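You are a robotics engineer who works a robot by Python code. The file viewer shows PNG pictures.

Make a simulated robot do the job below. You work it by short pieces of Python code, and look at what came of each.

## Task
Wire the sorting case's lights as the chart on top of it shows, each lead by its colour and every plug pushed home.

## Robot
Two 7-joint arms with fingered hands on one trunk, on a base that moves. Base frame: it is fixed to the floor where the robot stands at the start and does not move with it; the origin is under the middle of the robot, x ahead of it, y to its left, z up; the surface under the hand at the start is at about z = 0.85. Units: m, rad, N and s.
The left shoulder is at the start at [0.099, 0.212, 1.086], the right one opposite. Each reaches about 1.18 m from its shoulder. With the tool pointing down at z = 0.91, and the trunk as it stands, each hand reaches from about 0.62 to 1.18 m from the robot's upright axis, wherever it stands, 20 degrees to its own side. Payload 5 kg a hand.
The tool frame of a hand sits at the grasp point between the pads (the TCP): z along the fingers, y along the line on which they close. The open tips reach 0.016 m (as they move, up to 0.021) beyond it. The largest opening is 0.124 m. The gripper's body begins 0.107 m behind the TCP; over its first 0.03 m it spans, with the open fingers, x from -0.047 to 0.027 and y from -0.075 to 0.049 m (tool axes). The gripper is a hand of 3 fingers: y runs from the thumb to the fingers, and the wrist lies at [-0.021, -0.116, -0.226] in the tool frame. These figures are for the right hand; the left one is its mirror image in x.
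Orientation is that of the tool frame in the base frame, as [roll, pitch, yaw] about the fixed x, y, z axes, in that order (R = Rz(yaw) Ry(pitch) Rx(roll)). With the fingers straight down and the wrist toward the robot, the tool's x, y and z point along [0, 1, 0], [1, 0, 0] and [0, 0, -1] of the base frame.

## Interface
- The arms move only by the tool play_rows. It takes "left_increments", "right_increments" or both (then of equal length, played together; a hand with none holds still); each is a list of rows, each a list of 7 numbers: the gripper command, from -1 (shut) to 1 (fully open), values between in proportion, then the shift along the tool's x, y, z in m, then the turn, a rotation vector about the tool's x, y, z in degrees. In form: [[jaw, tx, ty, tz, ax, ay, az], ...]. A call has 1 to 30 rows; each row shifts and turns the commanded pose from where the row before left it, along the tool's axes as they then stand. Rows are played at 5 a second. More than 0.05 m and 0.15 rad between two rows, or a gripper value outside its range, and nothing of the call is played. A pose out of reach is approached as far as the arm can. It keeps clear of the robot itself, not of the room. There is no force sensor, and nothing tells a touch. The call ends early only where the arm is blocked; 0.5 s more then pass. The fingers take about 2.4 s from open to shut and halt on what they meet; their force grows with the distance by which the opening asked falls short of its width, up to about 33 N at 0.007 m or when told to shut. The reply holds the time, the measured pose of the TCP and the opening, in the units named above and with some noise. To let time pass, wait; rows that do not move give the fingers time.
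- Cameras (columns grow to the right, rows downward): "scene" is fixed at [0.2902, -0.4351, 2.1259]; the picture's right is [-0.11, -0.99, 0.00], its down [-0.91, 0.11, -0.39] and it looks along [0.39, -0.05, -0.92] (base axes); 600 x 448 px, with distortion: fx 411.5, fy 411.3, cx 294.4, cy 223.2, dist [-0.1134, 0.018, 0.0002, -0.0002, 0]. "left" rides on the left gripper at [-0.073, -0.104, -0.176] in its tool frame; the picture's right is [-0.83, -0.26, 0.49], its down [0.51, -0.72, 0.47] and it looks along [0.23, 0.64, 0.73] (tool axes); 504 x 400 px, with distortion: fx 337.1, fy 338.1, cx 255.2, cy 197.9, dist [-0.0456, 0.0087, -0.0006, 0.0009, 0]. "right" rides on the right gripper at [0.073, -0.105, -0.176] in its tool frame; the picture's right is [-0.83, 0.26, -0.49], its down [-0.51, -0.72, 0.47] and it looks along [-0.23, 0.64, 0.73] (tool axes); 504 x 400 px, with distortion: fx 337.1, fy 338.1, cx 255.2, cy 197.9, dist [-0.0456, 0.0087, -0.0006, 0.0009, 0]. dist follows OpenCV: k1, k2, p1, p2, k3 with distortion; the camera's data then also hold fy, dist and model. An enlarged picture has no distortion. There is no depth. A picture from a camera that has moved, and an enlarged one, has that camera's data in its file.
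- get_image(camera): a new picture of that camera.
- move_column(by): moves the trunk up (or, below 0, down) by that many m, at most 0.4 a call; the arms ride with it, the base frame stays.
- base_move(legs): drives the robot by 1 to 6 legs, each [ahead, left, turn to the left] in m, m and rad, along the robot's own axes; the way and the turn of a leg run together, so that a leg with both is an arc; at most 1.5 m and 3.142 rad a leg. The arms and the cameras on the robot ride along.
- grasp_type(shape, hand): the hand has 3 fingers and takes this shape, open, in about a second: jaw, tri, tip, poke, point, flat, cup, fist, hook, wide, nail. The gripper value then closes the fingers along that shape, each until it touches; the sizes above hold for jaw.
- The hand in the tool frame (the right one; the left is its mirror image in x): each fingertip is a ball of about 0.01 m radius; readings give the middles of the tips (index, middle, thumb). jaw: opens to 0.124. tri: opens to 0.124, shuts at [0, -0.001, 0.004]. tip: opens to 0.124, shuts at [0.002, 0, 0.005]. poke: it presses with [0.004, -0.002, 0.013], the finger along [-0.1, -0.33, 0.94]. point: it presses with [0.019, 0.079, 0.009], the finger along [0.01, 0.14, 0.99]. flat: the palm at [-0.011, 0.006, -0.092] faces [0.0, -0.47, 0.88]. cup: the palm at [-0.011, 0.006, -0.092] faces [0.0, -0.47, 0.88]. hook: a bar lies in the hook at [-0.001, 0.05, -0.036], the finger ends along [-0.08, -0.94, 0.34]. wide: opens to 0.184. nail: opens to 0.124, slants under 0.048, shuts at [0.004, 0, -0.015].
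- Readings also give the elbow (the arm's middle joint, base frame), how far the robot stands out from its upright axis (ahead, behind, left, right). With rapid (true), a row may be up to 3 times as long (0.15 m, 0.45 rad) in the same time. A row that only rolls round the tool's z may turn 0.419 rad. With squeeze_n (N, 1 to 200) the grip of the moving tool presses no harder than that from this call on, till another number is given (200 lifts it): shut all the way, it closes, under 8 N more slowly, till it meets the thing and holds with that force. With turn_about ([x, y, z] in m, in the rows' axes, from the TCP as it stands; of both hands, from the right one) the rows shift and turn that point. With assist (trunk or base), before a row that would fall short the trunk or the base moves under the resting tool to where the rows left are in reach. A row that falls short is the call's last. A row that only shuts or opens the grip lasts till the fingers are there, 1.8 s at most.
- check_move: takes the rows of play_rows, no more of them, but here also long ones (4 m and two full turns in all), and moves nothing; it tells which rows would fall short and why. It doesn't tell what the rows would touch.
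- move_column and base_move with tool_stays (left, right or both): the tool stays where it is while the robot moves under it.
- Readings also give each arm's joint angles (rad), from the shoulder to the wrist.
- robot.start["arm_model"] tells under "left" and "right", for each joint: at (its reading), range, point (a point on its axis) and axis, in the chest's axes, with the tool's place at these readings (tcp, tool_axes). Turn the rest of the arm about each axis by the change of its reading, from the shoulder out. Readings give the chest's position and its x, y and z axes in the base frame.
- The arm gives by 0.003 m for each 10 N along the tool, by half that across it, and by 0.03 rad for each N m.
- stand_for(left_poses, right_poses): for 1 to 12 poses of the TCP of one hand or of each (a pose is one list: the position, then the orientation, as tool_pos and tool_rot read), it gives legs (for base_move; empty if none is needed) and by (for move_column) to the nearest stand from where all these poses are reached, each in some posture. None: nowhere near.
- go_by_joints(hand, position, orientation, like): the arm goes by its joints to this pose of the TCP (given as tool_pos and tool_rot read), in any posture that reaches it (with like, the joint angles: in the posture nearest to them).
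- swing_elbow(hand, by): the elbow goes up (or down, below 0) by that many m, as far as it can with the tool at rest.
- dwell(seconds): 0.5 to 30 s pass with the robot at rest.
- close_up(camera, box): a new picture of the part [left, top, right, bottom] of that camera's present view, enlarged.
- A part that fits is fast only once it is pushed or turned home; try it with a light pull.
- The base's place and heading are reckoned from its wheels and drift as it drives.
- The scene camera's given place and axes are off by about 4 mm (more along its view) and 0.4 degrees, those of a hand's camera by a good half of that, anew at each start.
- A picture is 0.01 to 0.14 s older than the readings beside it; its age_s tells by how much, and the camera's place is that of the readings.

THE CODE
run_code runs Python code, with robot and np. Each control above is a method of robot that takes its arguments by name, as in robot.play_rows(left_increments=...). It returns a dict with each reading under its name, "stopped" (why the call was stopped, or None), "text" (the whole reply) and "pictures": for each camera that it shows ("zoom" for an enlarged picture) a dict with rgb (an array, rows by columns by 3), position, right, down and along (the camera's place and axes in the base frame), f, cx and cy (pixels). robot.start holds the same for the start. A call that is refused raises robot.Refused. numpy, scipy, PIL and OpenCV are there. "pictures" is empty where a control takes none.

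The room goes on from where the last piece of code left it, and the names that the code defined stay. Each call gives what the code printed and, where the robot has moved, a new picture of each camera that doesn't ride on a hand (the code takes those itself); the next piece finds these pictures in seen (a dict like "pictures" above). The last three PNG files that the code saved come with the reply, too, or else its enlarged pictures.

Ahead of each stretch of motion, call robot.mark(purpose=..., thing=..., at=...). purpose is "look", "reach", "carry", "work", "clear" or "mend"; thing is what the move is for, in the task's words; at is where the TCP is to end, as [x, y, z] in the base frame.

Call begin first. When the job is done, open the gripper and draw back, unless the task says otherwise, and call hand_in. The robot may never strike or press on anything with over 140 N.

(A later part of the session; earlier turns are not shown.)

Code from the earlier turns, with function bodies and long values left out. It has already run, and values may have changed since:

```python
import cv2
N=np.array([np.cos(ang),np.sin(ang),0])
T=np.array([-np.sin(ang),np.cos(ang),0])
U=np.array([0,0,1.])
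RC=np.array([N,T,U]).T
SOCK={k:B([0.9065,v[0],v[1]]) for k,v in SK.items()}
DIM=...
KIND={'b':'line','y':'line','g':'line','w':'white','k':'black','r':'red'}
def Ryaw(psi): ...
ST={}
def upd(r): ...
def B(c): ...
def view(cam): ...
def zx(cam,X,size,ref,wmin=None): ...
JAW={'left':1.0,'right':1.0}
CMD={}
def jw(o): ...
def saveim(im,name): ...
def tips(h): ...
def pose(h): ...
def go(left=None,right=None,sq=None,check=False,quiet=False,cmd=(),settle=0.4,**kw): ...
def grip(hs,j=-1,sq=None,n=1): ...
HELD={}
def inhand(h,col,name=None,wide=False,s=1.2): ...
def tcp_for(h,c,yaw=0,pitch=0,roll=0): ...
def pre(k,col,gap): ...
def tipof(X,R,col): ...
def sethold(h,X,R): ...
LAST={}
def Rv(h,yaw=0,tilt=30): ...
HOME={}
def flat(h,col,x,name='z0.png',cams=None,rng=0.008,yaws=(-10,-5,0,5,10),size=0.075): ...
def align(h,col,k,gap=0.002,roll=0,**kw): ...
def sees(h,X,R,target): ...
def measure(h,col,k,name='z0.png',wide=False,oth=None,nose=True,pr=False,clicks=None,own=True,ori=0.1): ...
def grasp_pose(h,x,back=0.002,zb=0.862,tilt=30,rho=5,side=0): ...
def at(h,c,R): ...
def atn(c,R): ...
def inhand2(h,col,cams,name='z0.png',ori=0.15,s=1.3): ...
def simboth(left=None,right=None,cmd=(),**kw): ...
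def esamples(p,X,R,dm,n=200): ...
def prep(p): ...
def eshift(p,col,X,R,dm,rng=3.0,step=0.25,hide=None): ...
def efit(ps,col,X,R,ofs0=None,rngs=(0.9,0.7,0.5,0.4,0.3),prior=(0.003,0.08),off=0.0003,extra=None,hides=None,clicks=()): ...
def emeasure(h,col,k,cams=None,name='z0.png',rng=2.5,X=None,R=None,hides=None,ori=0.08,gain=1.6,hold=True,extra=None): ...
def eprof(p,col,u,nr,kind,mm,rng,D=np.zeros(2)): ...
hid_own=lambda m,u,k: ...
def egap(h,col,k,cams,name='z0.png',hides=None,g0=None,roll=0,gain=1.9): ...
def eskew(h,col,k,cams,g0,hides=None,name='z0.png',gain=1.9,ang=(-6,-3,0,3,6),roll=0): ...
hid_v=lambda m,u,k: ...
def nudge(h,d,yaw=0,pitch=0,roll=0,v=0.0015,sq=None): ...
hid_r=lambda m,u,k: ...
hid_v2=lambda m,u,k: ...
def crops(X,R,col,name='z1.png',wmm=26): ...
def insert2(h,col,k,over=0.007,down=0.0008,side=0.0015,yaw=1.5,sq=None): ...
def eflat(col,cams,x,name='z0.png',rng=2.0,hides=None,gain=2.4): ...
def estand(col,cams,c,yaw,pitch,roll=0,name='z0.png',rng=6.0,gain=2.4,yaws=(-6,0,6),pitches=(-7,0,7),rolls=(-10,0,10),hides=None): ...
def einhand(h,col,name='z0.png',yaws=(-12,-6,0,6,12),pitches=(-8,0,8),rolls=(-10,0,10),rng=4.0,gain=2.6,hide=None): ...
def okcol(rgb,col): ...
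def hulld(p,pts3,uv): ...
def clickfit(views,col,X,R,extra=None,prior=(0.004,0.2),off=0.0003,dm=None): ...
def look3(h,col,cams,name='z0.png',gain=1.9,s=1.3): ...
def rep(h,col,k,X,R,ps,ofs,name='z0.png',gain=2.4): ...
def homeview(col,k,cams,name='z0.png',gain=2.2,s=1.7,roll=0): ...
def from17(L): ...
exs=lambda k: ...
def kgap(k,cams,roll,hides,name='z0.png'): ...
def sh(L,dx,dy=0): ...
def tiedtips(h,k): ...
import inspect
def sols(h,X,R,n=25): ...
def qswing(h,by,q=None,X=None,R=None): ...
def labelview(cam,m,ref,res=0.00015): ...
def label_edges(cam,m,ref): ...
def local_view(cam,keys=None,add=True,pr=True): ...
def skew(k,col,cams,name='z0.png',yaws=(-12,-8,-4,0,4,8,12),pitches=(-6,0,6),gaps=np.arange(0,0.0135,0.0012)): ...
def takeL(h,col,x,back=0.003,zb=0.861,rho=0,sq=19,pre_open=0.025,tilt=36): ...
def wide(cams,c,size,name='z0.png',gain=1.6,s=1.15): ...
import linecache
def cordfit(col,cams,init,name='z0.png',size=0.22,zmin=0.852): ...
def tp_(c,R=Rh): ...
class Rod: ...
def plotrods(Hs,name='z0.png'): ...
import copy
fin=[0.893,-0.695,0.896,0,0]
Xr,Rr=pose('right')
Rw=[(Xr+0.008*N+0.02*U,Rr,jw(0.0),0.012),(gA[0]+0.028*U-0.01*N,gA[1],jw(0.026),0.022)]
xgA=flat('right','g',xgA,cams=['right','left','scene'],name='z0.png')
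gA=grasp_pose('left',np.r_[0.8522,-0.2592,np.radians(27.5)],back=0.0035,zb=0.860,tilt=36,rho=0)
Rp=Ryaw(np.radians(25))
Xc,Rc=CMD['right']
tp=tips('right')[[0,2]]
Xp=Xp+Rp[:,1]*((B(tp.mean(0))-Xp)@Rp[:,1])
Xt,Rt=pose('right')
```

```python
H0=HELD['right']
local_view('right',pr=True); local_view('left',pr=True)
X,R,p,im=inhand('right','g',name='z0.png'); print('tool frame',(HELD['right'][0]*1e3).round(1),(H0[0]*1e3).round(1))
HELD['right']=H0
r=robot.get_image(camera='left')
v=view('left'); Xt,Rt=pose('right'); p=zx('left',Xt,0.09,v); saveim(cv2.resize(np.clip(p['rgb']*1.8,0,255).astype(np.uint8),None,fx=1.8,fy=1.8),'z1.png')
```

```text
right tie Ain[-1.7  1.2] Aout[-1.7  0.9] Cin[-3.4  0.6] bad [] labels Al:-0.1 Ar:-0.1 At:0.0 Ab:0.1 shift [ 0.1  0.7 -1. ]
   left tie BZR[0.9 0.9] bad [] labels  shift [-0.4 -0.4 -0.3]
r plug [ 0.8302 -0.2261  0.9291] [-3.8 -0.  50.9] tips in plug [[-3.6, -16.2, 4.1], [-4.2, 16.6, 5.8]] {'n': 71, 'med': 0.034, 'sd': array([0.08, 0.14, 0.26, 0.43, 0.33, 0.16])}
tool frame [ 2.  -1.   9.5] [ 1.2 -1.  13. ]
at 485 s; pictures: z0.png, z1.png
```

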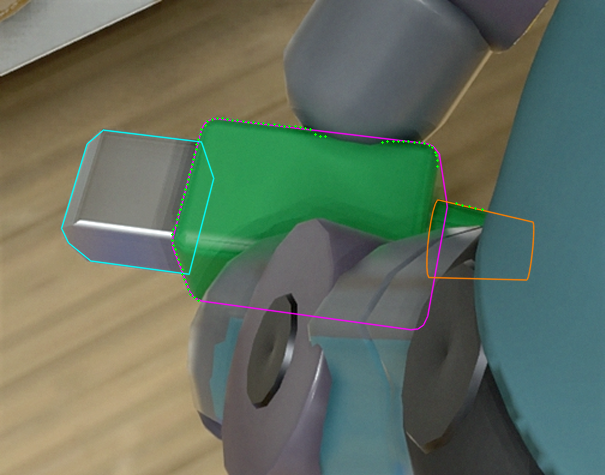

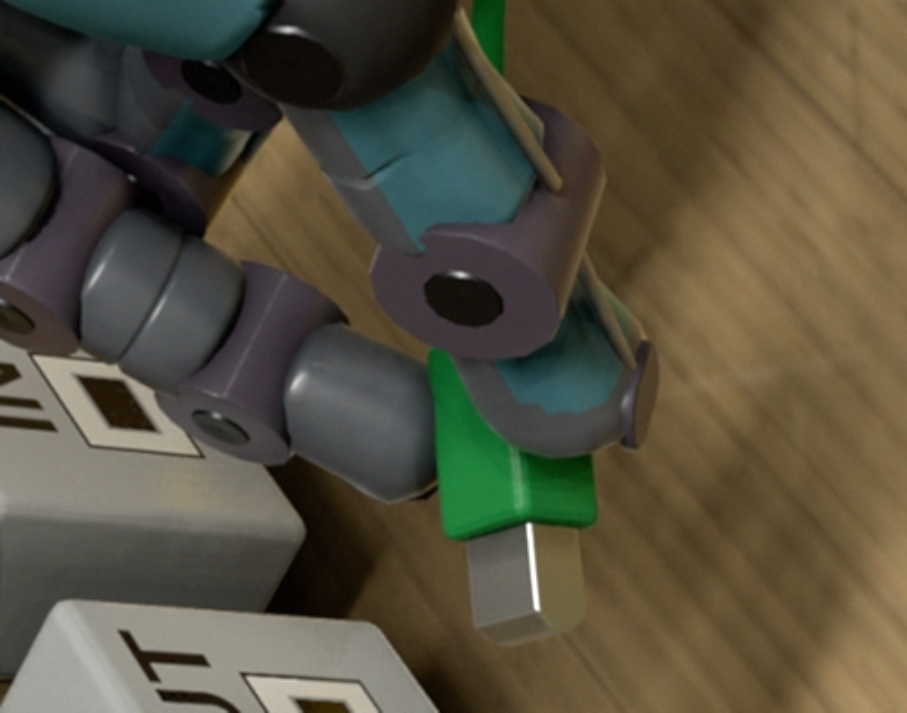

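```python
HELD['right']=((H0[0]+np.array([0.002,-0.001,0.0095]))/2,H0[1])
r2=Rod([[0.847,-0.205,0.928],[0.80,-0.263,0.922],[0.745,-0.36,0.88],[0.71,-0.46,0.853],[0.68,-0.575,0.857]]); r2.step({1:np.array([0.831,-0.225,0.928]),0:np.array([0.847,-0.205,0.928])},4); print(r2.ends())
W=[[0.825,-0.18,1.02,65,-8],[0.825,-0.175,1.09,70,-16],[0.835,-0.30,1.105,72,-16],[0.84,-0.45,1.10,62,-14],[0.85,-0.60,1.05,28,-5],[0.855,-0.68,0.96,3,0],[0.868,-0.695,0.896,0,0],fin]
r=copy.deepcopy(r2); H=[]
for w_ in W: H+=r.carry([w_]); print(r.ends()[1])
plotrods([H])
Rw=[tcp_for('right',w[:3],yaw=w[3],pitch=w[4]) for w in W[:-1]]
simboth(None,Rw,v=0.022)
```

```text
[([0.831, -0.225, 0.927], 51, -2), ([0.686, -0.55, 0.856], -102, -4)]
([0.705, -0.495, 0.863], -109, 14)
([0.72, -0.456, 0.869], -111, 29)
([0.732, -0.484, 0.867], 173, 25)
([0.716, -0.505, 0.864], 111, 17)
([0.702, -0.506, 0.856], 81, 1)
([0.697, -0.503, 0.856], 66, -6)
([0.67, -0.469, 0.856], 82, -4)
([0.666, -0.466, 0.856], 95, -4)
1: gap 0.122(9,12) wall 0.234  marg 0.72 q6 -1.20
4: gap 0.104(9,12) wall 0.226  marg 0.68 q6 -1.18
7: gap 0.116(9,12) wall 0.212  marg 0.67 q6 -1.15
10: gap 0.145(9,10) wall 0.202  marg 0.66 q6 -1.10
13: gap 0.180(9,10) wall 0.181  marg 0.69 q6 -1.08
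16: gap 0.250(9,10) wall 0.150  marg 0.78 q6 -1.04
19: gap 0.303(9,10) wall 0.131  marg 0.82 q6 -1.03
22: gap 0.355(9,10) wall 0.116  marg 0.86 q6 -1.01
25: gap 0.404(9,12) wall 0.105  marg 0.89 q6 -1.01
28: gap 0.425(9,12) wall 0.100  marg 0.89 q6 -1.06
31: gap 0.443(9,12) wall 0.093  marg 0.88 q6 -1.13
34: gap 0.444(9,5) wall 0.060  marg 0.79 q6 -1.21
37: gap 0.444(9,3) wall 0.031  marg 0.73 q6 -1.28
40: gap 0.439(9,3) wall 0.015  marg 0.74 q6 -1.26
43: gap 0.439(9,3) wall 0.010  marg 0.80 q6 -1.21
43: gap 0.439(9,3) wall 0.010  marg 0.80 q6 -1.21
at 485 s; pictures: z0.png
```

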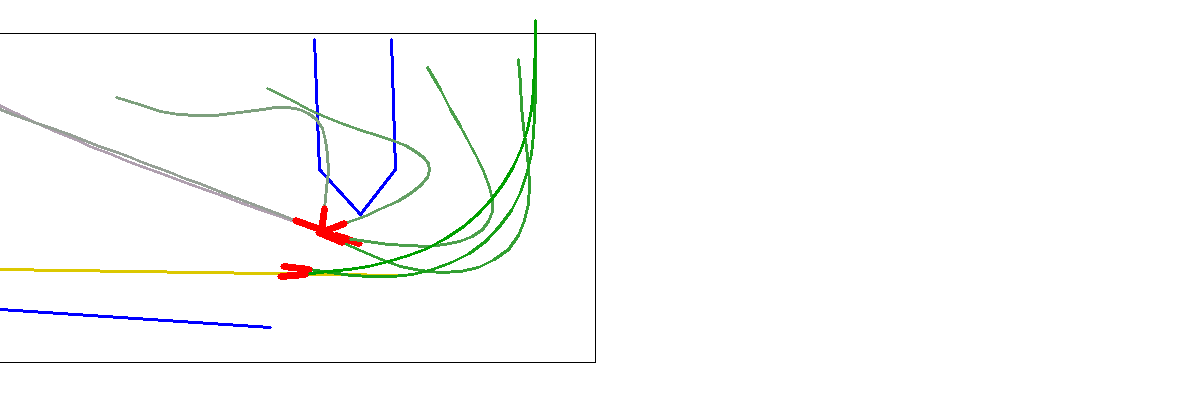

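```python
go(right=Rw[:2],v=0.022); print(ST['right_fingertips'])
Hb=HELD['right']; X,R,p,im=inhand('right','g',name='z0.png'); print('tool frame',(HELD['right'][0]*1e3).round(1)); Hown=HELD['right']; HELD['right']=(Hb[0],Hown[1])
wide(['left','scene'],[0.73,-0.42,0.90],0.3,name='z1.png')
```

```text
r 10 rows; err mm [-1.9 -0.6 -1.1] deg [0.05 0.2  0.08] open 0.0107 q [ 0.98  0.46 -0.64  1.86  0.74 -1.1   1.3 ] elb [ 0.29 -0.49  1.03]
[[0.0036, 0.0151, 0.0054], [-0.0126, -0.0022, -0.0714], [0.0022, -0.0172, 0.0037]]
r plug [ 0.8234 -0.1752  1.0893] [  1.6 -15.1  67.2] tips in plug [[-3.0, -16.0, 5.2], [-4.0, 16.3, 6.7]] {'n': 68, 'med': 0.032, 'sd': array([0.06, 0.11, 0.2 , 0.43, 0.31, 0.17])}
tool frame [ 2.3 -0.8 11.4]
at 487 s; pictures: scene, z0.png, z1.png
```

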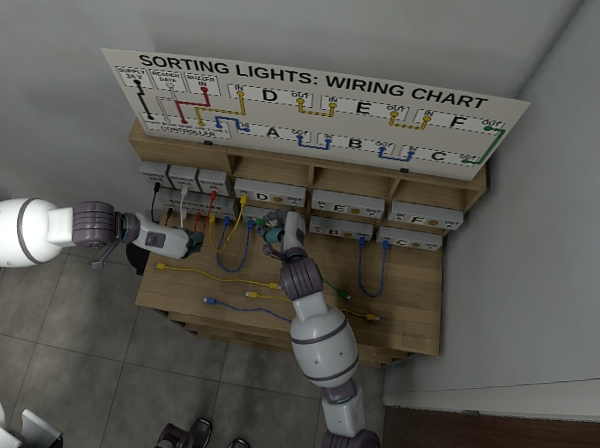

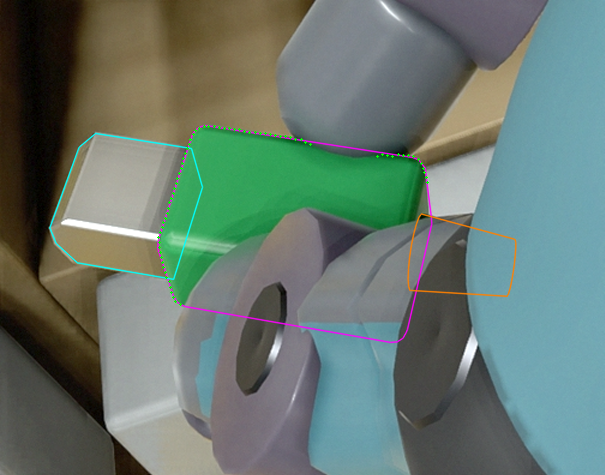

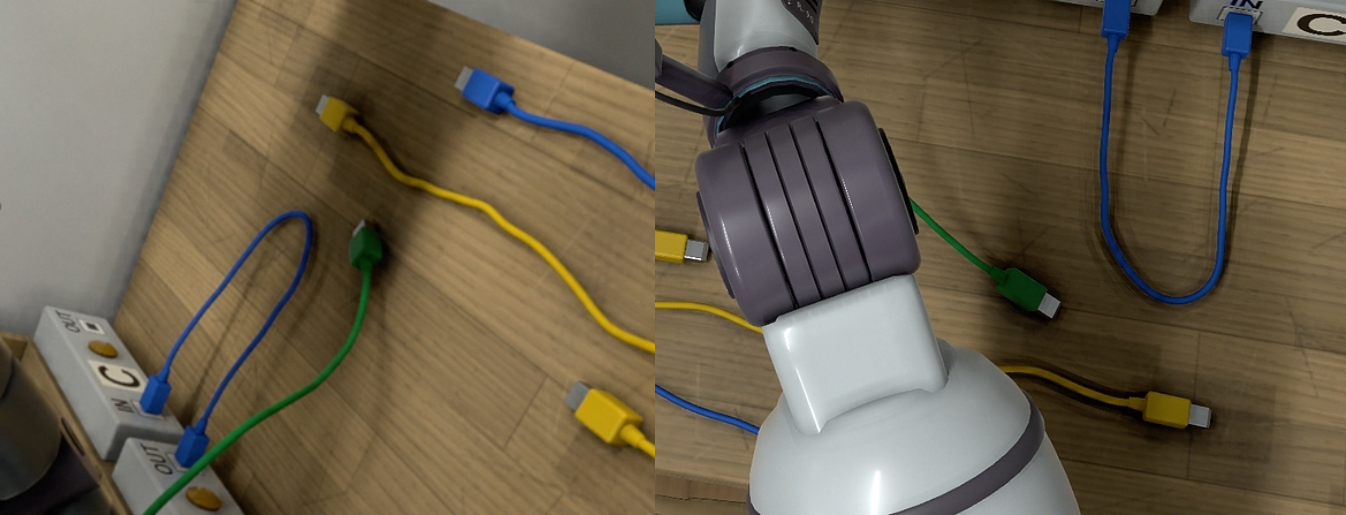

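```python
Rw=[tcp_for('right',w[:3],yaw=w[3],pitch=w[4]) for w in([0.835,-0.30,1.095,72,-14],[0.84,-0.45,1.09,62,-12])]
go(right=Rw,v=0.03,sq=8); print(ST['right_fingertips'])
Hb=HELD['right']; X,R,p,im=inhand('right','g',name='z0.png'); print('tool frame',(HELD['right'][0]*1e3).round(1)); Hown=HELD['right']; HELD['right']=(Hb[0],Hown[1])
wide(['left','scene'],[0.75,-0.48,0.92],0.3,name='z1.png')
```

```text
r 11 rows; err mm [ 3.  -0.1  2.9] deg [-0.03 -0.15  0.1 ] open 0.0109 q [ 1.01  0.72 -0.49  1.59  1.08 -0.99  0.94] elb [ 0.23 -0.59  1.09]
[[0.0036, 0.0151, 0.0054], [-0.0123, -0.0039, -0.0667], [0.0022, -0.0172, 0.0037]]
r plug [ 0.8438 -0.4495  1.0931] [ -1.1 -13.1  60.8] tips in plug [[-2.8, -15.9, 5.2], [-4.5, 16.3, 7.4]] {'n': 72, 'med': 0.029, 'sd': array([0.07, 0.11, 0.2 , 0.39, 0.32, 0.17])}
tool frame [ 2.4 -0.6 11.8]
at 490 s; pictures: scene, z0.png, z1.png
```

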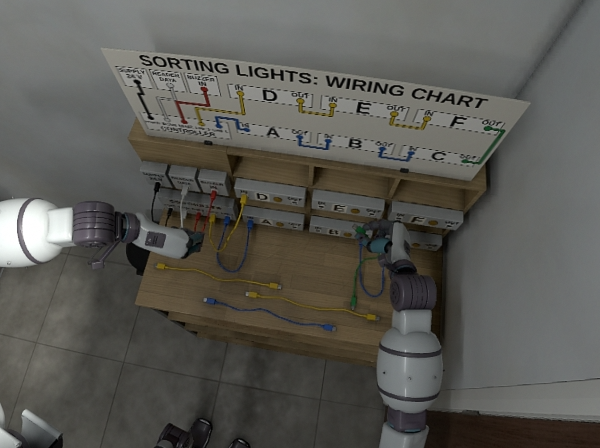

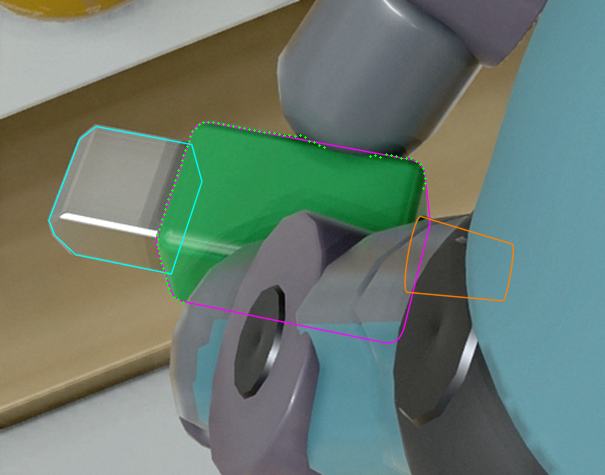

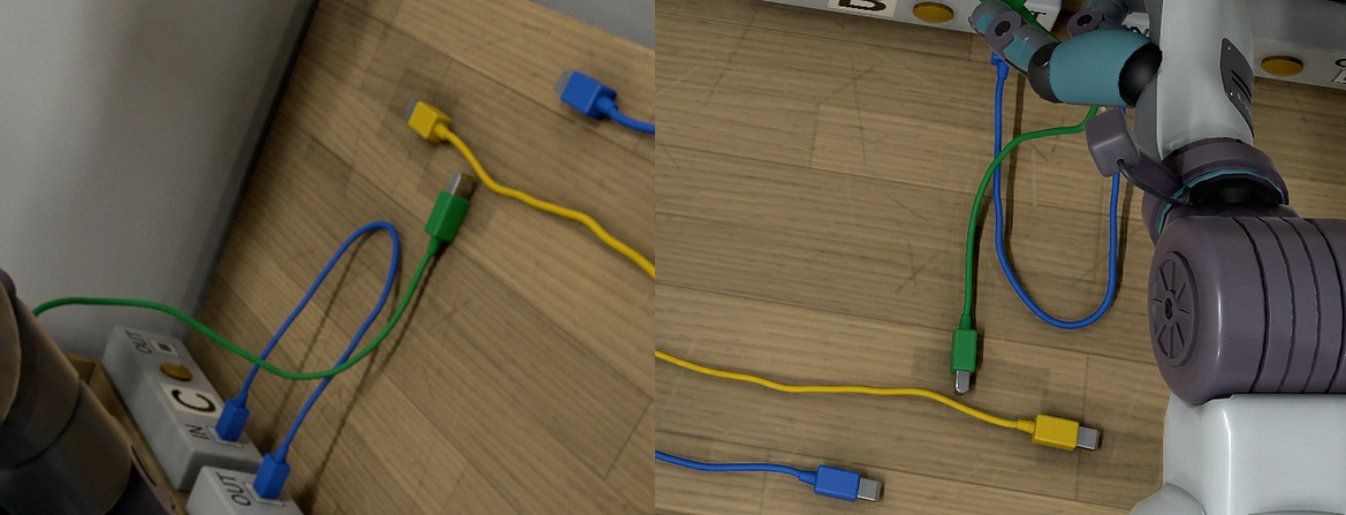

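```python
Rw=[tcp_for('right',[0.845,-0.55,1.085],yaw=45,pitch=-10),tcp_for('right',[0.85,-0.645,1.06],yaw=18,pitch=-6)]
Lw=[at('left',[0.74,-0.12,1.16],Rv('left',-8,33)),at('left',[0.77,-0.24,1.10],Rv('left',-4,33))]
simboth(Lw,Rw,v=0.028)
go(left=Lw,right=Rw,v=0.028); print(ST['right_fingertips'])
Hb=HELD['right']; X,R,p,im=inhand('right','g',name='z0.png'); print('tool frame',(HELD['right'][0]*1e3).round(1)); Hown=HELD['right']; HELD['right']=(Hb[0],Hown[1])
wide(['left','scene'],[0.74,-0.52,0.9],0.3,name='z1.png')
```

```text
1: gap 0.397(9,10) wall 0.108 chord 0.478 marg 0.32 0.93 q6 -0.78 -0.99
2: gap 0.391(9,12) wall 0.103 chord 0.478 marg 0.33 0.93 q6 -0.79 -0.99
3: gap 0.380(9,12) wall 0.094 chord 0.477 marg 0.34 0.94 q6 -0.81 -1.00
4: gap 0.367(9,12) wall 0.087 chord 0.473 marg 0.36 0.95 q6 -0.82 -1.00
5: gap 0.353(9,12) wall 0.083 chord 0.468 marg 0.39 0.96 q6 -0.84 -1.02
6: gap 0.336(9,12) wall 0.082 chord 0.462 marg 0.42 0.96 q6 -0.86 -1.04
7: gap 0.320(9,12) wall 0.072 chord 0.453 marg 0.46 0.94 q6 -0.87 -1.07
8: gap 0.304(9,12) wall 0.058 chord 0.444 marg 0.50 0.90 q6 -0.87 -1.11
9: gap 0.280(8,5) wall 0.047 chord 0.434 marg 0.55 0.86 q6 -0.87 -1.15
10: gap 0.264(8,5) wall 0.042 chord 0.426 marg 0.58 0.83 q6 -0.87 -1.17
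11: gap 0.258(8,5) wall 0.040 chord 0.424 marg 0.59 0.82 q6 -0.87 -1.18
11: gap 0.258(8,5) wall 0.040 chord 0.424 marg 0.59 0.82 q6 -0.87 -1.18
l 11 rows; err mm [-2.1  0.3 -2.7] deg [ 0.23  0.04 -0.04] open 0.0256 q [ 1.79  0.64 -1.6   1.93  0.98 -0.86 -0.06] elb [0.63 0.32 1.32]
r 11 rows; err mm [-0.4  0.7 -1.7] deg [-0.16 -0.35  0.14] open 0.0131 q [ 1.    0.72 -0.47  1.53  0.44 -1.18  1.59] elb [ 0.23 -0.59  1.09]
[[0.0036, 0.0151, 0.0054], [-0.0118, -0.0038, -0.0676], [0.0019, -0.0187, 0.0037]]
r plug [ 0.8498 -0.6439  1.06  ] [-1.8 -9.8 18.5] tips in plug [[-2.2, -16.7, 3.2], [-3.9, 17.0, 6.3]] {'n': 66, 'med': 0.046, 'sd': array([0.09, 0.16, 0.25, 0.41, 0.41, 0.21])}
tool frame [ 2.9 -1.3 10.2]
at 492 s; pictures: scene, z0.png, z1.png
```

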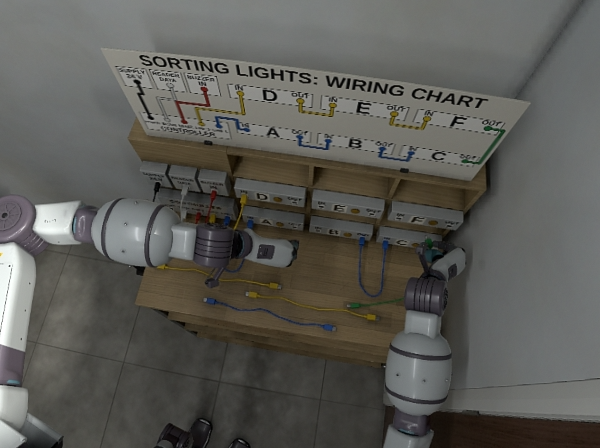

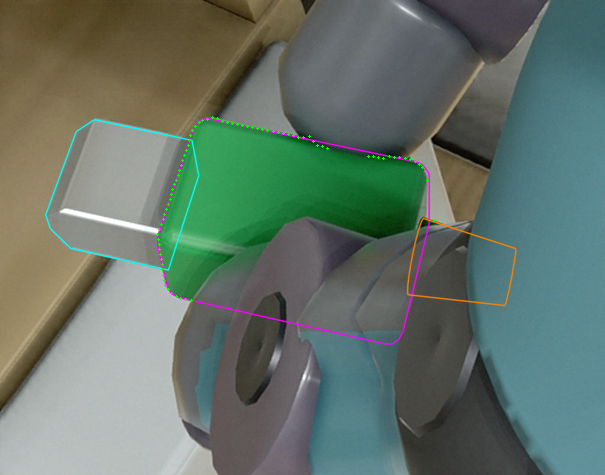

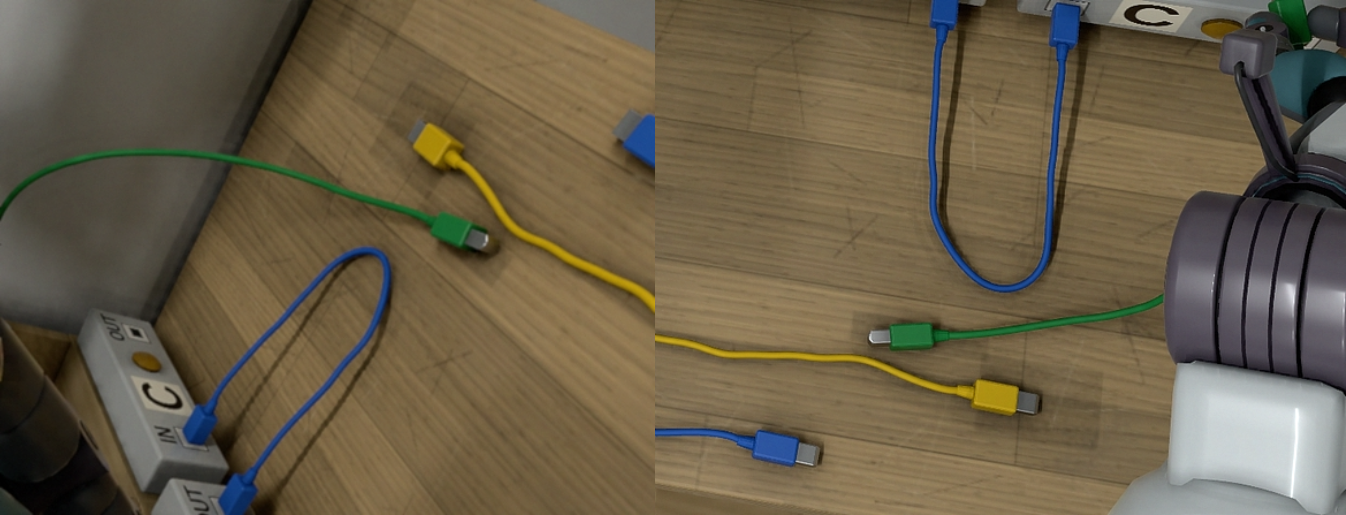

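```python
_src=inspect.getsource(local_view).replace("(0.5 if cam","(0.56 if cam"); exec(_src)
vw=at('left',[0.835,-0.41,0.975],Rv('left',-6,31)); print(sees('left',*vw,SOCK['Cout']-0.005*N))
Rw=[tcp_for('right',[0.855,-0.68,0.97],yaw=4,pitch=-2),tcp_for('right',pre('Cout','g',0.012)+[0,0.002,0])]
Lw=[at('left',[0.805,-0.33,1.04],Rv('left',-5,32)),vw]
simboth(Lw,Rw,v=0.022)
go(left=Lw,right=Rw,v=0.022); print(ST['right_fingertips'])
X,R=measure('right','g','Cout',pr=True)
wide(['left','scene'],[0.72,-0.52,0.87],0.22,name='z1.png')
```

```text
clear 5 mm, px 222,145, dist 0.50, az -63, el 23
1: gap 0.254(8,5) wall 0.040 chord 0.422 marg 0.59 0.83 q6 -0.86 -1.18
2: gap 0.244(8,5) wall 0.037 chord 0.416 marg 0.62 0.82 q6 -0.85 -1.19
3: gap 0.227(8,5) wall 0.032 chord 0.406 marg 0.67 0.80 q6 -0.84 -1.21
4: gap 0.210(8,5) wall 0.028 chord 0.395 marg 0.72 0.77 q6 -0.83 -1.23
5: gap 0.192(8,5) wall 0.024 chord 0.384 marg 0.77 0.75 q6 -0.81 -1.26
6: gap 0.173(8,5) wall 0.020 chord 0.372 marg 0.82 0.73 q6 -0.80 -1.28
7: gap 0.156(8,5) wall 0.017 chord 0.359 marg 0.83 0.72 q6 -0.78 -1.29
8: gap 0.142(8,5) wall 0.014 chord 0.347 marg 0.80 0.74 q6 -0.76 -1.27
9: gap 0.128(8,5) wall 0.012 chord 0.335 marg 0.76 0.75 q6 -0.75 -1.26
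10: gap 0.114(8,5) wall 0.010 chord 0.322 marg 0.72 0.77 q6 -0.73 -1.24
11: gap 0.100(8,5) wall 0.008 chord 0.309 marg 0.69 0.78 q6 -0.71 -1.23
12: gap 0.091(8,5) wall 0.008 chord 0.301 marg 0.66 0.79 q6 -0.70 -1.22
13: gap 0.088(8,5) wall 0.008 chord 0.298 marg 0.66 0.79 q6 -0.70 -1.22
13: gap 0.088(8,5) wall 0.008 chord 0.298 marg 0.66 0.79 q6 -0.70 -1.22
l 13 rows; err mm [1.9 0.5 1.2] deg [ 0.24 -0.02  0.07] open 0.0256 q [ 1.66  0.25 -1.65  1.36  1.03 -0.67 -0.24] elb [0.64 0.14 1.26]
r 13 rows; err mm [-1.4  2.   1. ] deg [ 0.34 -0.12  0.13] open 0.0135 q [ 1.03  0.56 -0.55  1.18  0.17 -1.22  1.79] elb [ 0.29 -0.53  1.06]
[[0.0036, 0.0151, 0.0054], [-0.0123, -0.004, -0.0659], [0.0019, -0.0187, 0.0037]]
   right tie Cout[-0.7 -0.1] bad [] labels  shift [ 0.1  0.5 -0.2]
  own [-0.6  1.9  0.4] tip [-12.6   4.3   0.1] 64
   left tie Fout[-1.   0.5] Bout[-0.3 -0.2] Cout[-1.2 -0.4] bad [] labels Bl:-0.0 Br:0.0 Bt:-0.0 Bb:0.0 Eb:0.0 shift [ 0.7 -0.5 -0.8]
  two [ 2.9 -0.   1.4] tip [-11.9   3.8  -0.9] [87, 49] 115
  nose 1 shift mm [0.  0.1] score 0.6 0.4
r Cout plug [ 1.4 -0.   1.3] tip-sock [-11.9   3.9  -0.7] tips [[-3.5, -15.5, 6.8], [-4.4, 18.2, 9.2]] [86, 128] 148 [ 0.2  0.1 -0.2  0.1]
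at 495 s; pictures: scene, z0.png, z1.png
```

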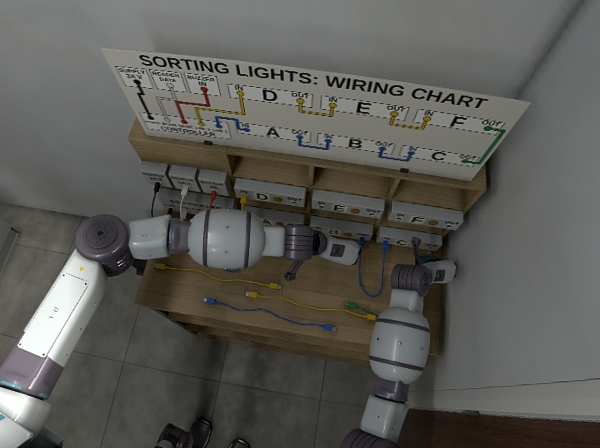

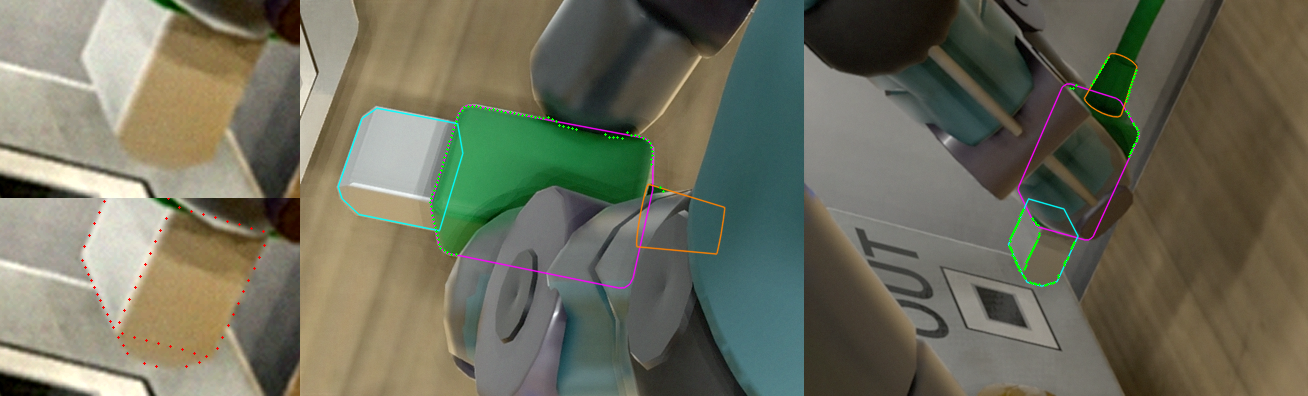

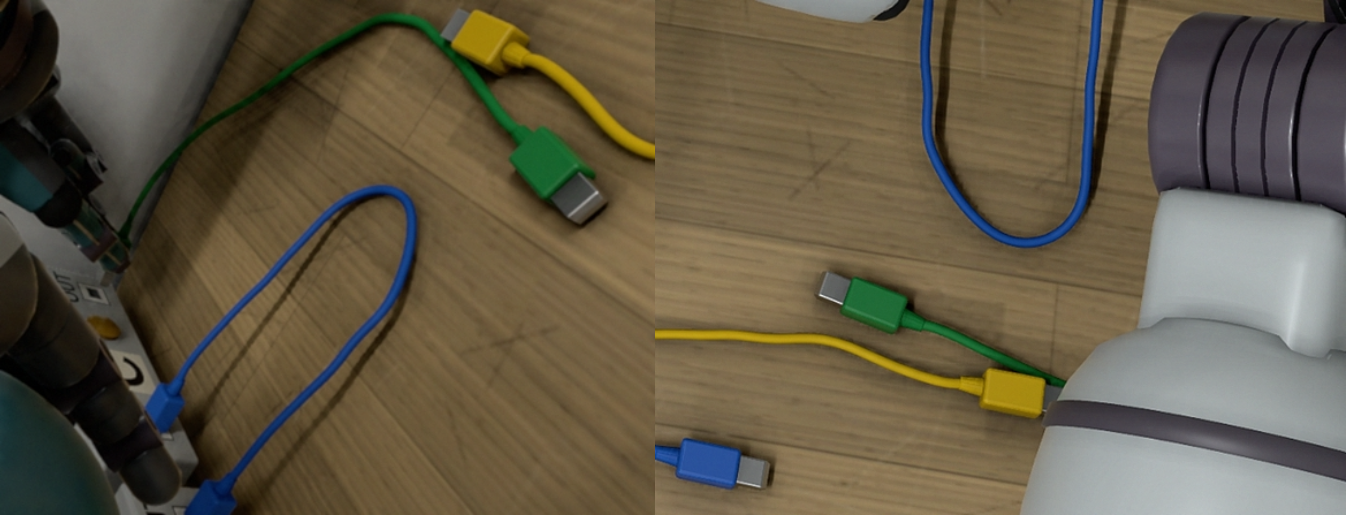

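```python
ok=align('right','g','Cout',gap=0.0025,pr=True); print(ok)
```

```text
r 3 rows; err mm [ 0.3 -1.2 -1.3] deg [-0.07  0.3  -0.03] open 0.0135 q [ 1.06  0.53 -0.56  1.13  0.13 -1.22  1.81] elb [ 0.3  -0.53  1.07]
   right tie Cout[-1.9 -1.8] bad [] labels  shift [ 0.5  0.8 -0.2]
  own [-1.1  2.2 -1. ] tip [-2.3 -0.7 -1.4] 67
   left tie Fout[-1.   0.5] Bout[-0.2 -0.2] Cout[-1.1 -0.4] bad [] labels Bl:0.0 Br:0.0 Bt:-0.0 Bb:0.0 Eb:0.0 shift [ 0.8 -0.5 -0.8]
  two [ 0.8 -0.1 -0. ] tip [-1.9 -0.9 -1.2] [79, 53] 110
  nose 1 shift mm [0.  0.1] score 0.81 0.58
r Cout plug [ 1.6 -0.2  0.3] tip-sock [-2.  -0.4 -0.9] tips [[-3.8, -16.0, 6.9], [-4.5, 17.9, 8.4]] [79, 124] 167 [ 0.  -0.  -0.1  0. ]
True
at 496 s; pictures: scene, z0.png
```

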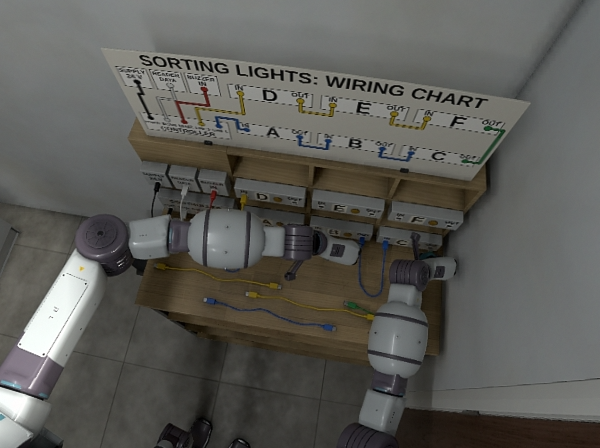

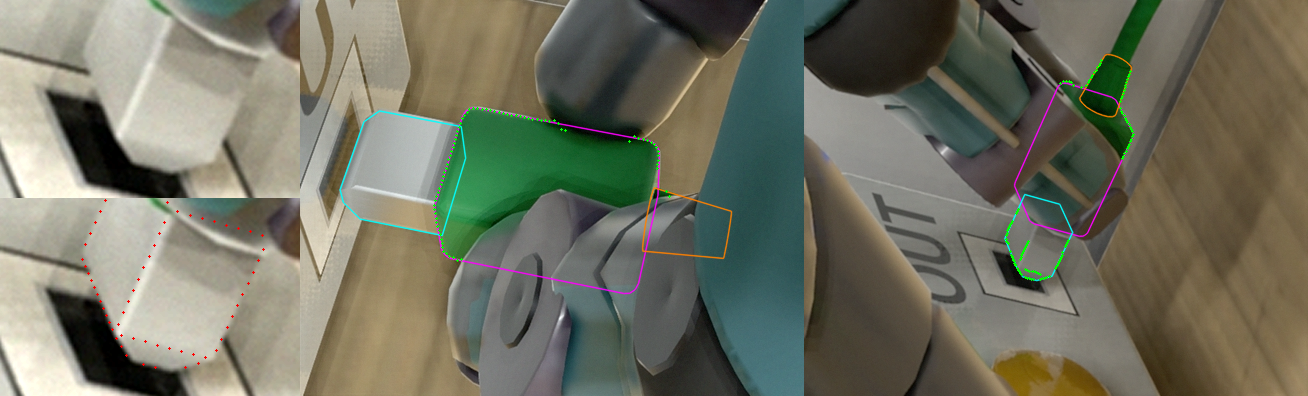

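```python
e=(tipof(LAST['X'],LAST['R'],'g')-SOCK['Cout'])@RC; X,R=pose('right'); X1=X-e[1]*T-e[2]*U+0.0004*U
go(right=[(X1+0.0008*N,R,None,0.002),(X1+0.006*N,R,None,0.0025),(X1+0.0125*N,R,None,0.003)],ease=False,sq=12)
X,R=skew('Cout','g',['right','left'],yaws=(-4,0,4),pitches=(-3,0,3),gaps=np.arange(0,0.0135,0.0012))
tp=tips('right')[[0,2]]; print(((np.array([B(t) for t in tp])-X)@R*1e3).round(1))
```

```text
r 6 rows; err mm [-2.2 -0.   1.1] deg [-0.    0.08 -0.09] open 0.0119 q [ 1.08  0.51 -0.56  1.09  0.12 -1.21  1.8 ] elb [ 0.31 -0.52  1.07]
[(np.float64(0.73), np.float64(6.0), 0, 3), (np.float64(0.71), np.float64(7.2), 0, 3), (np.float64(0.7), np.float64(6.0), 4, 3), (np.float64(0.67), np.float64(7.2), 4, 3)]
Cout front-sock [-6.6  -0.13  0.68] tip-sock [ 6.5  0.4 -0. ] [0.  3.  2.2] [65, 54] 93 [ 0.1  0.1 -0.1  0.1]
[[ -2.9 -14.5   6.4]
 [ -3.7  16.9   8.3]]
at 498 s; pictures: scene, z0.png
```

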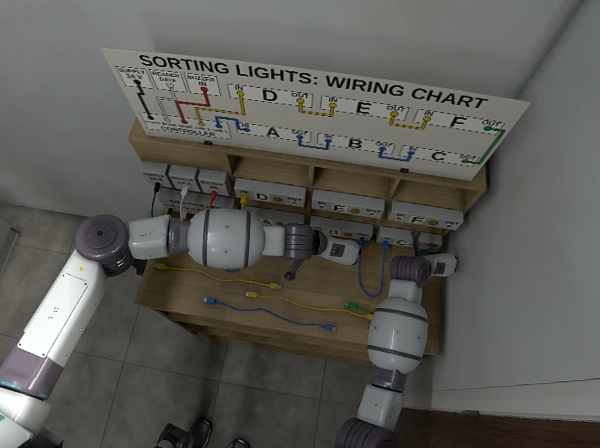

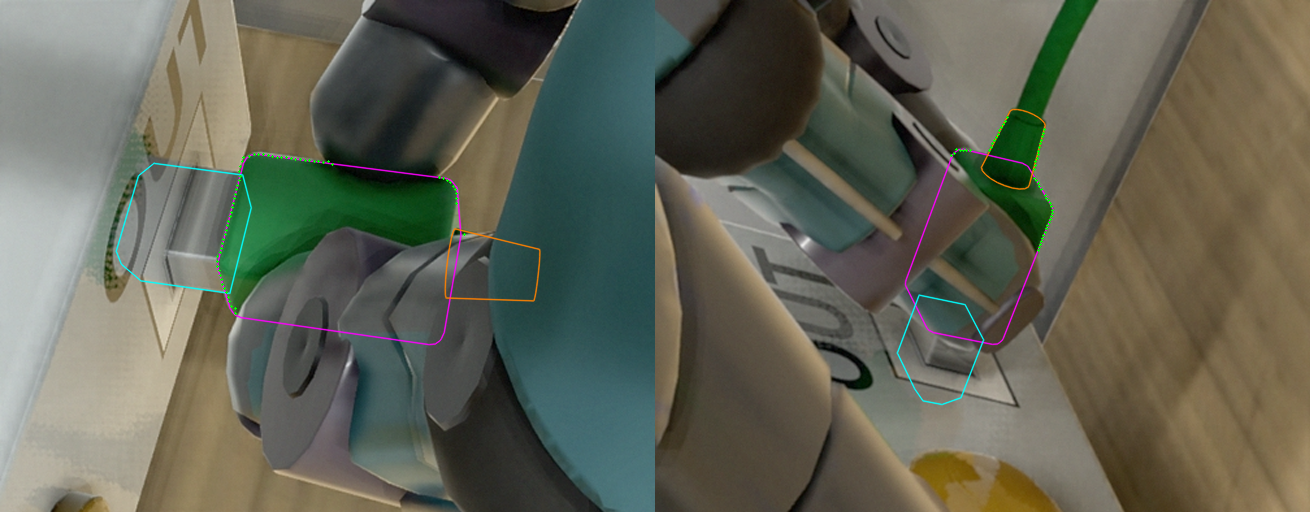

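```python
Xt,Rt=pose('right')
robot.mark(purpose='work',thing='green plug into C OUT (deeper pinch, then press home)',at=(Xt+0.006*N-0.005*U).tolist())
go(right=[(Xt,Rt,jw(0.021))],cmd=('right',),ease=False,settle=0.2,quiet=True)
upd(robot.play_rows(right_increments=[[jw(0.021),0,0,0,0,0,0]]))
go(right=[(Xt-0.0068*U-0.001*N,Rt)],cmd=('right',),v=0.004,ease=False)
X,R=skew('Cout','g',['right','left'],yaws=(-6,0,6),pitches=(-9,-5,0,3),gaps=np.arange(0.004,0.0135,0.0012))
tp=tips('right')[[0,2]]; print(((np.array([B(t) for t in tp])-X)@R*1e3).round(1))
```

```text
r 2 rows; err mm [-0.1  1.1  0.4] deg [ 0.02 -0.07  0.06] open 0.0202 q [ 1.07  0.51 -0.56  1.09  0.12 -1.2   1.81] elb [ 0.31 -0.52  1.07]
[(np.float64(0.92), np.float64(6.4), 0, 3), (np.float64(0.89), np.float64(7.6), 0, 3), (np.float64(0.89), np.float64(6.4), 0, 0), (np.float64(0.87), np.float64(5.2), 0, 0)]
Cout front-sock [-6.34 -0.16  0.08] tip-sock [ 6.8 -0.1 -0.3] [-0.9  1.7  0.3] [114, 45] 119 [ 0.1  0.2 -0.3  0. ]
[[ -5.1 -20.   -0.4]
 [ -5.7  22.    2.9]]
at 501 s; pictures: scene, z0.png
```

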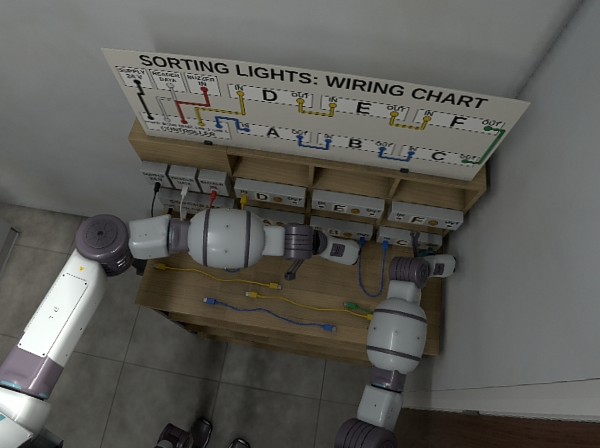

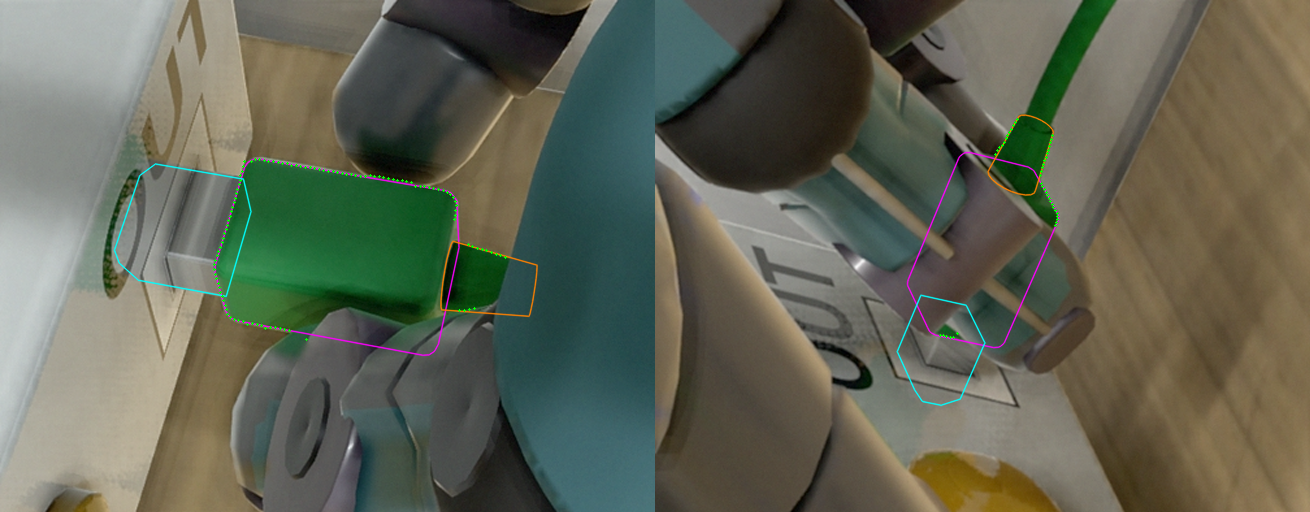

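```python
Xc,Rc=CMD['right']
go(right=[(Xc-0.0008*T+0.0005*N,Rc,jw(0.017))],cmd=('right',),ease=False,settle=0,quiet=True)
grip(['right'],sq=19); grip(['right'],sq=19)
Xt,Rt=pose('right'); HOME['right']=(Xt+0.0064*N,Rt)
go(right=[(Xt+(0.0064+0.0072)*N-0.002*U+0.0012*T,Rt)],v=0.003,ease=False)
X,R=skew('Cout','g',['right','left'],yaws=(-4,0,4),pitches=(-3,0,3),gaps=np.arange(0,0.007,0.0012))
tp=tips('right')[[0,2]]; print(((np.array([B(t) for t in tp])-X)@R*1e3).round(1))
```

```text
r open 0.0108 tips [0.0032, 0.0142, 0.0051] [0.0002, -0.0154, 0.0029] dev [ 0.2  1.4 -1.5]
r open 0.0104 tips [0.0035, 0.0142, 0.005] [0.0002, -0.0154, 0.0029] dev [-0.   1.4 -1.5]
r 5 rows; err mm [-1.4 -2.6  1.7] deg [ 0.05 -0.04  0.01] open 0.0105 q [ 1.1   0.48 -0.57  1.03  0.11 -1.18  1.8 ] elb [ 0.32 -0.51  1.07]
[(np.float64(0.79), np.float64(3.6), 4, 0), (np.float64(0.68), np.float64(2.4), 4, 0), (np.float64(0.58), np.float64(2.4), 4, -3), (np.float64(0.55), np.float64(3.6), 4, -3)]
Cout front-sock [-2.27 -2.66 -1.68] tip-sock [10.8 -1.6 -1.3] [-0.8 -1.6  4.5] [71, 50] 96 [-0.2 -0.   0.1 -0.2]
[[  3.  -12.3   1.4]
 [  0.6  16.7   2.2]]
at 504 s; pictures: scene, z0.png
```

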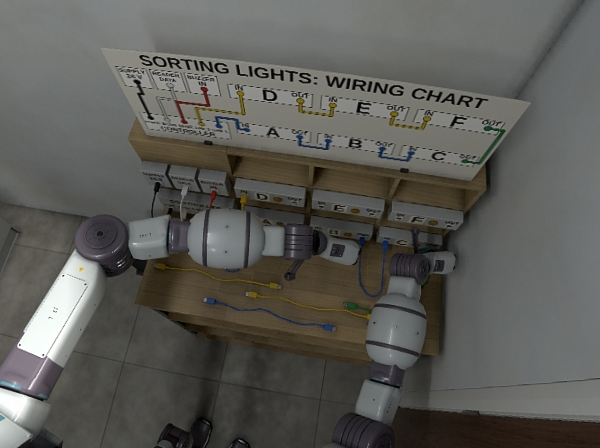

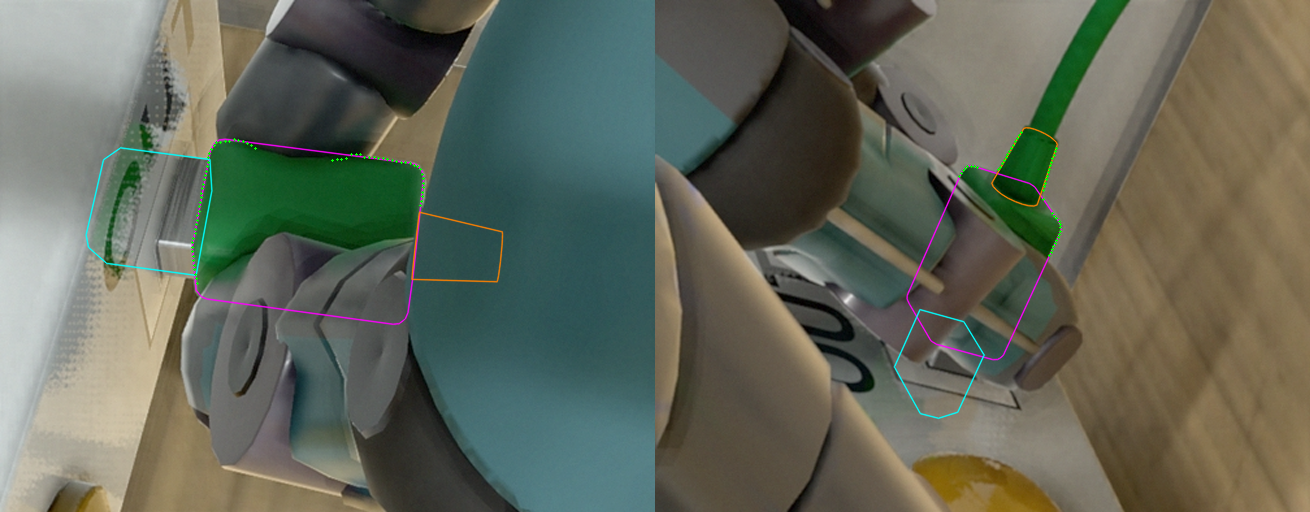

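```python
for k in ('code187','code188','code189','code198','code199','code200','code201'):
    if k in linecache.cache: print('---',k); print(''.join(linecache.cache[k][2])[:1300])
print(DIM[KIND['g']],DIM['black'])
local_view('right',pr=True)
```

```text
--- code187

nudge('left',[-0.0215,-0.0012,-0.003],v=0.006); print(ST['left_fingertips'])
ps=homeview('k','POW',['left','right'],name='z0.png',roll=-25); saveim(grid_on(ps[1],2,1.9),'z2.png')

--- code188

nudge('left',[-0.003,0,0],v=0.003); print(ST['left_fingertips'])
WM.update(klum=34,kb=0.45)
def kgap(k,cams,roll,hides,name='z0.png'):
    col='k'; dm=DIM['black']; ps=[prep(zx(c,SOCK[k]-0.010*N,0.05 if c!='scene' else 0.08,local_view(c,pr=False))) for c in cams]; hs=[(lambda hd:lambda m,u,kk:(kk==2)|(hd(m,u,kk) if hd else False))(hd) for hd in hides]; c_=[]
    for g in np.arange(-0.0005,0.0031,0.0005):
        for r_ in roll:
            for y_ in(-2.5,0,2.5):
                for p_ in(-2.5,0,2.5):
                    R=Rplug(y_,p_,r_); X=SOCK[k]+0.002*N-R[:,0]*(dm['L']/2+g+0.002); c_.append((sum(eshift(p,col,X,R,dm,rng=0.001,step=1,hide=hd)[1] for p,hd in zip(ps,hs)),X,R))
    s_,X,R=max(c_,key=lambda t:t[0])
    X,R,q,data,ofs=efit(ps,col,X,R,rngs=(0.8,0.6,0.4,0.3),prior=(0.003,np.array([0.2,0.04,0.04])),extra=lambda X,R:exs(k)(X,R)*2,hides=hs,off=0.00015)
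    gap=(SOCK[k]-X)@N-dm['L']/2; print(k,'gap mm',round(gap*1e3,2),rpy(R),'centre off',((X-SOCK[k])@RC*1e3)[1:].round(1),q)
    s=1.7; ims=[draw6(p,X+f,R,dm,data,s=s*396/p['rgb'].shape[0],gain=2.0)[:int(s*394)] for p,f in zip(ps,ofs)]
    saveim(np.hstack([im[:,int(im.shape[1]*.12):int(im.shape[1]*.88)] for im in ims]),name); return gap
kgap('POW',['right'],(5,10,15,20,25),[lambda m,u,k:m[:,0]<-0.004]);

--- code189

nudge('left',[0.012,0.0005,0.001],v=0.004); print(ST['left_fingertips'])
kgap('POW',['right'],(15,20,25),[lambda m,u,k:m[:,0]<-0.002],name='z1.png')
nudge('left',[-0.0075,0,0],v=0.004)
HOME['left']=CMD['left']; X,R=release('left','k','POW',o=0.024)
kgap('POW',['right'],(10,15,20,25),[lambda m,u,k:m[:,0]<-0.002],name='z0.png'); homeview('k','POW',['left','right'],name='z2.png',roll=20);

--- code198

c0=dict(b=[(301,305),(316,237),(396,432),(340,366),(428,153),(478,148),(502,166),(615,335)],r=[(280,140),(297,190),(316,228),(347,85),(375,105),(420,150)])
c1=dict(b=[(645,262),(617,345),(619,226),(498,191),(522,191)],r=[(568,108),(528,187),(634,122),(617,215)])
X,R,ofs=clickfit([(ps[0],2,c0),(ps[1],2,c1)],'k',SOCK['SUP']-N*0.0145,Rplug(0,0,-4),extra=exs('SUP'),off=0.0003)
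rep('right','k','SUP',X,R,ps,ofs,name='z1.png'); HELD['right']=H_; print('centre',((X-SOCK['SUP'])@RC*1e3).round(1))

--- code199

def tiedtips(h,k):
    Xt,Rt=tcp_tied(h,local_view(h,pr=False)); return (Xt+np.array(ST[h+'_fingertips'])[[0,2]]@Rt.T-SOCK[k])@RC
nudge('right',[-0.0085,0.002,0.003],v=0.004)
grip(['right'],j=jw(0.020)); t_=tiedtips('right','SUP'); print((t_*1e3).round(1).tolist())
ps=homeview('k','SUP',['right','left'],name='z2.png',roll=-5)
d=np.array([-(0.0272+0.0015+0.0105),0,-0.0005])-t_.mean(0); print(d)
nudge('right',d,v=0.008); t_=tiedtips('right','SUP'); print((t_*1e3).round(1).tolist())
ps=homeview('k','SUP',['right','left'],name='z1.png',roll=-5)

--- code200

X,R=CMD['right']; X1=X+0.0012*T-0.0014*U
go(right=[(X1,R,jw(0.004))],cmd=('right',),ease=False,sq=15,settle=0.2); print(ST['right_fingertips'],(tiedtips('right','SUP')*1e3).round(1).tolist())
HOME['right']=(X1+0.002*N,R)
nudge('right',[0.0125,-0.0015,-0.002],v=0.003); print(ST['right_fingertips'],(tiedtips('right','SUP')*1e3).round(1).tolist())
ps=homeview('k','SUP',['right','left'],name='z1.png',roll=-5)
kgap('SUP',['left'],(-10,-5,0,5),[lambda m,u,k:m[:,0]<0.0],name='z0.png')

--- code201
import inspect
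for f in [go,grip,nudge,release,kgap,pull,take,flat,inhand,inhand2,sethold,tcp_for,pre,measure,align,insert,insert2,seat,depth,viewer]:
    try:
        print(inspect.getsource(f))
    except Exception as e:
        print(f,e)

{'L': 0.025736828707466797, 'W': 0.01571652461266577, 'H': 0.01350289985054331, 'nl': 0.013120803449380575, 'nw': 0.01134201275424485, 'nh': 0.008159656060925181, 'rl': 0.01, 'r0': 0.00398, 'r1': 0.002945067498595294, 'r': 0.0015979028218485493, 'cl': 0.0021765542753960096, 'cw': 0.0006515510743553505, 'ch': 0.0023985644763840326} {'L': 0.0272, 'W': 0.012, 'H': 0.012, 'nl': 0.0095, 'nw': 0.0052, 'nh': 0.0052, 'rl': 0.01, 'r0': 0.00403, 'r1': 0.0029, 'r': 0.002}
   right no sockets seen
at 504 s; pictures: 5112_zoom.png
```

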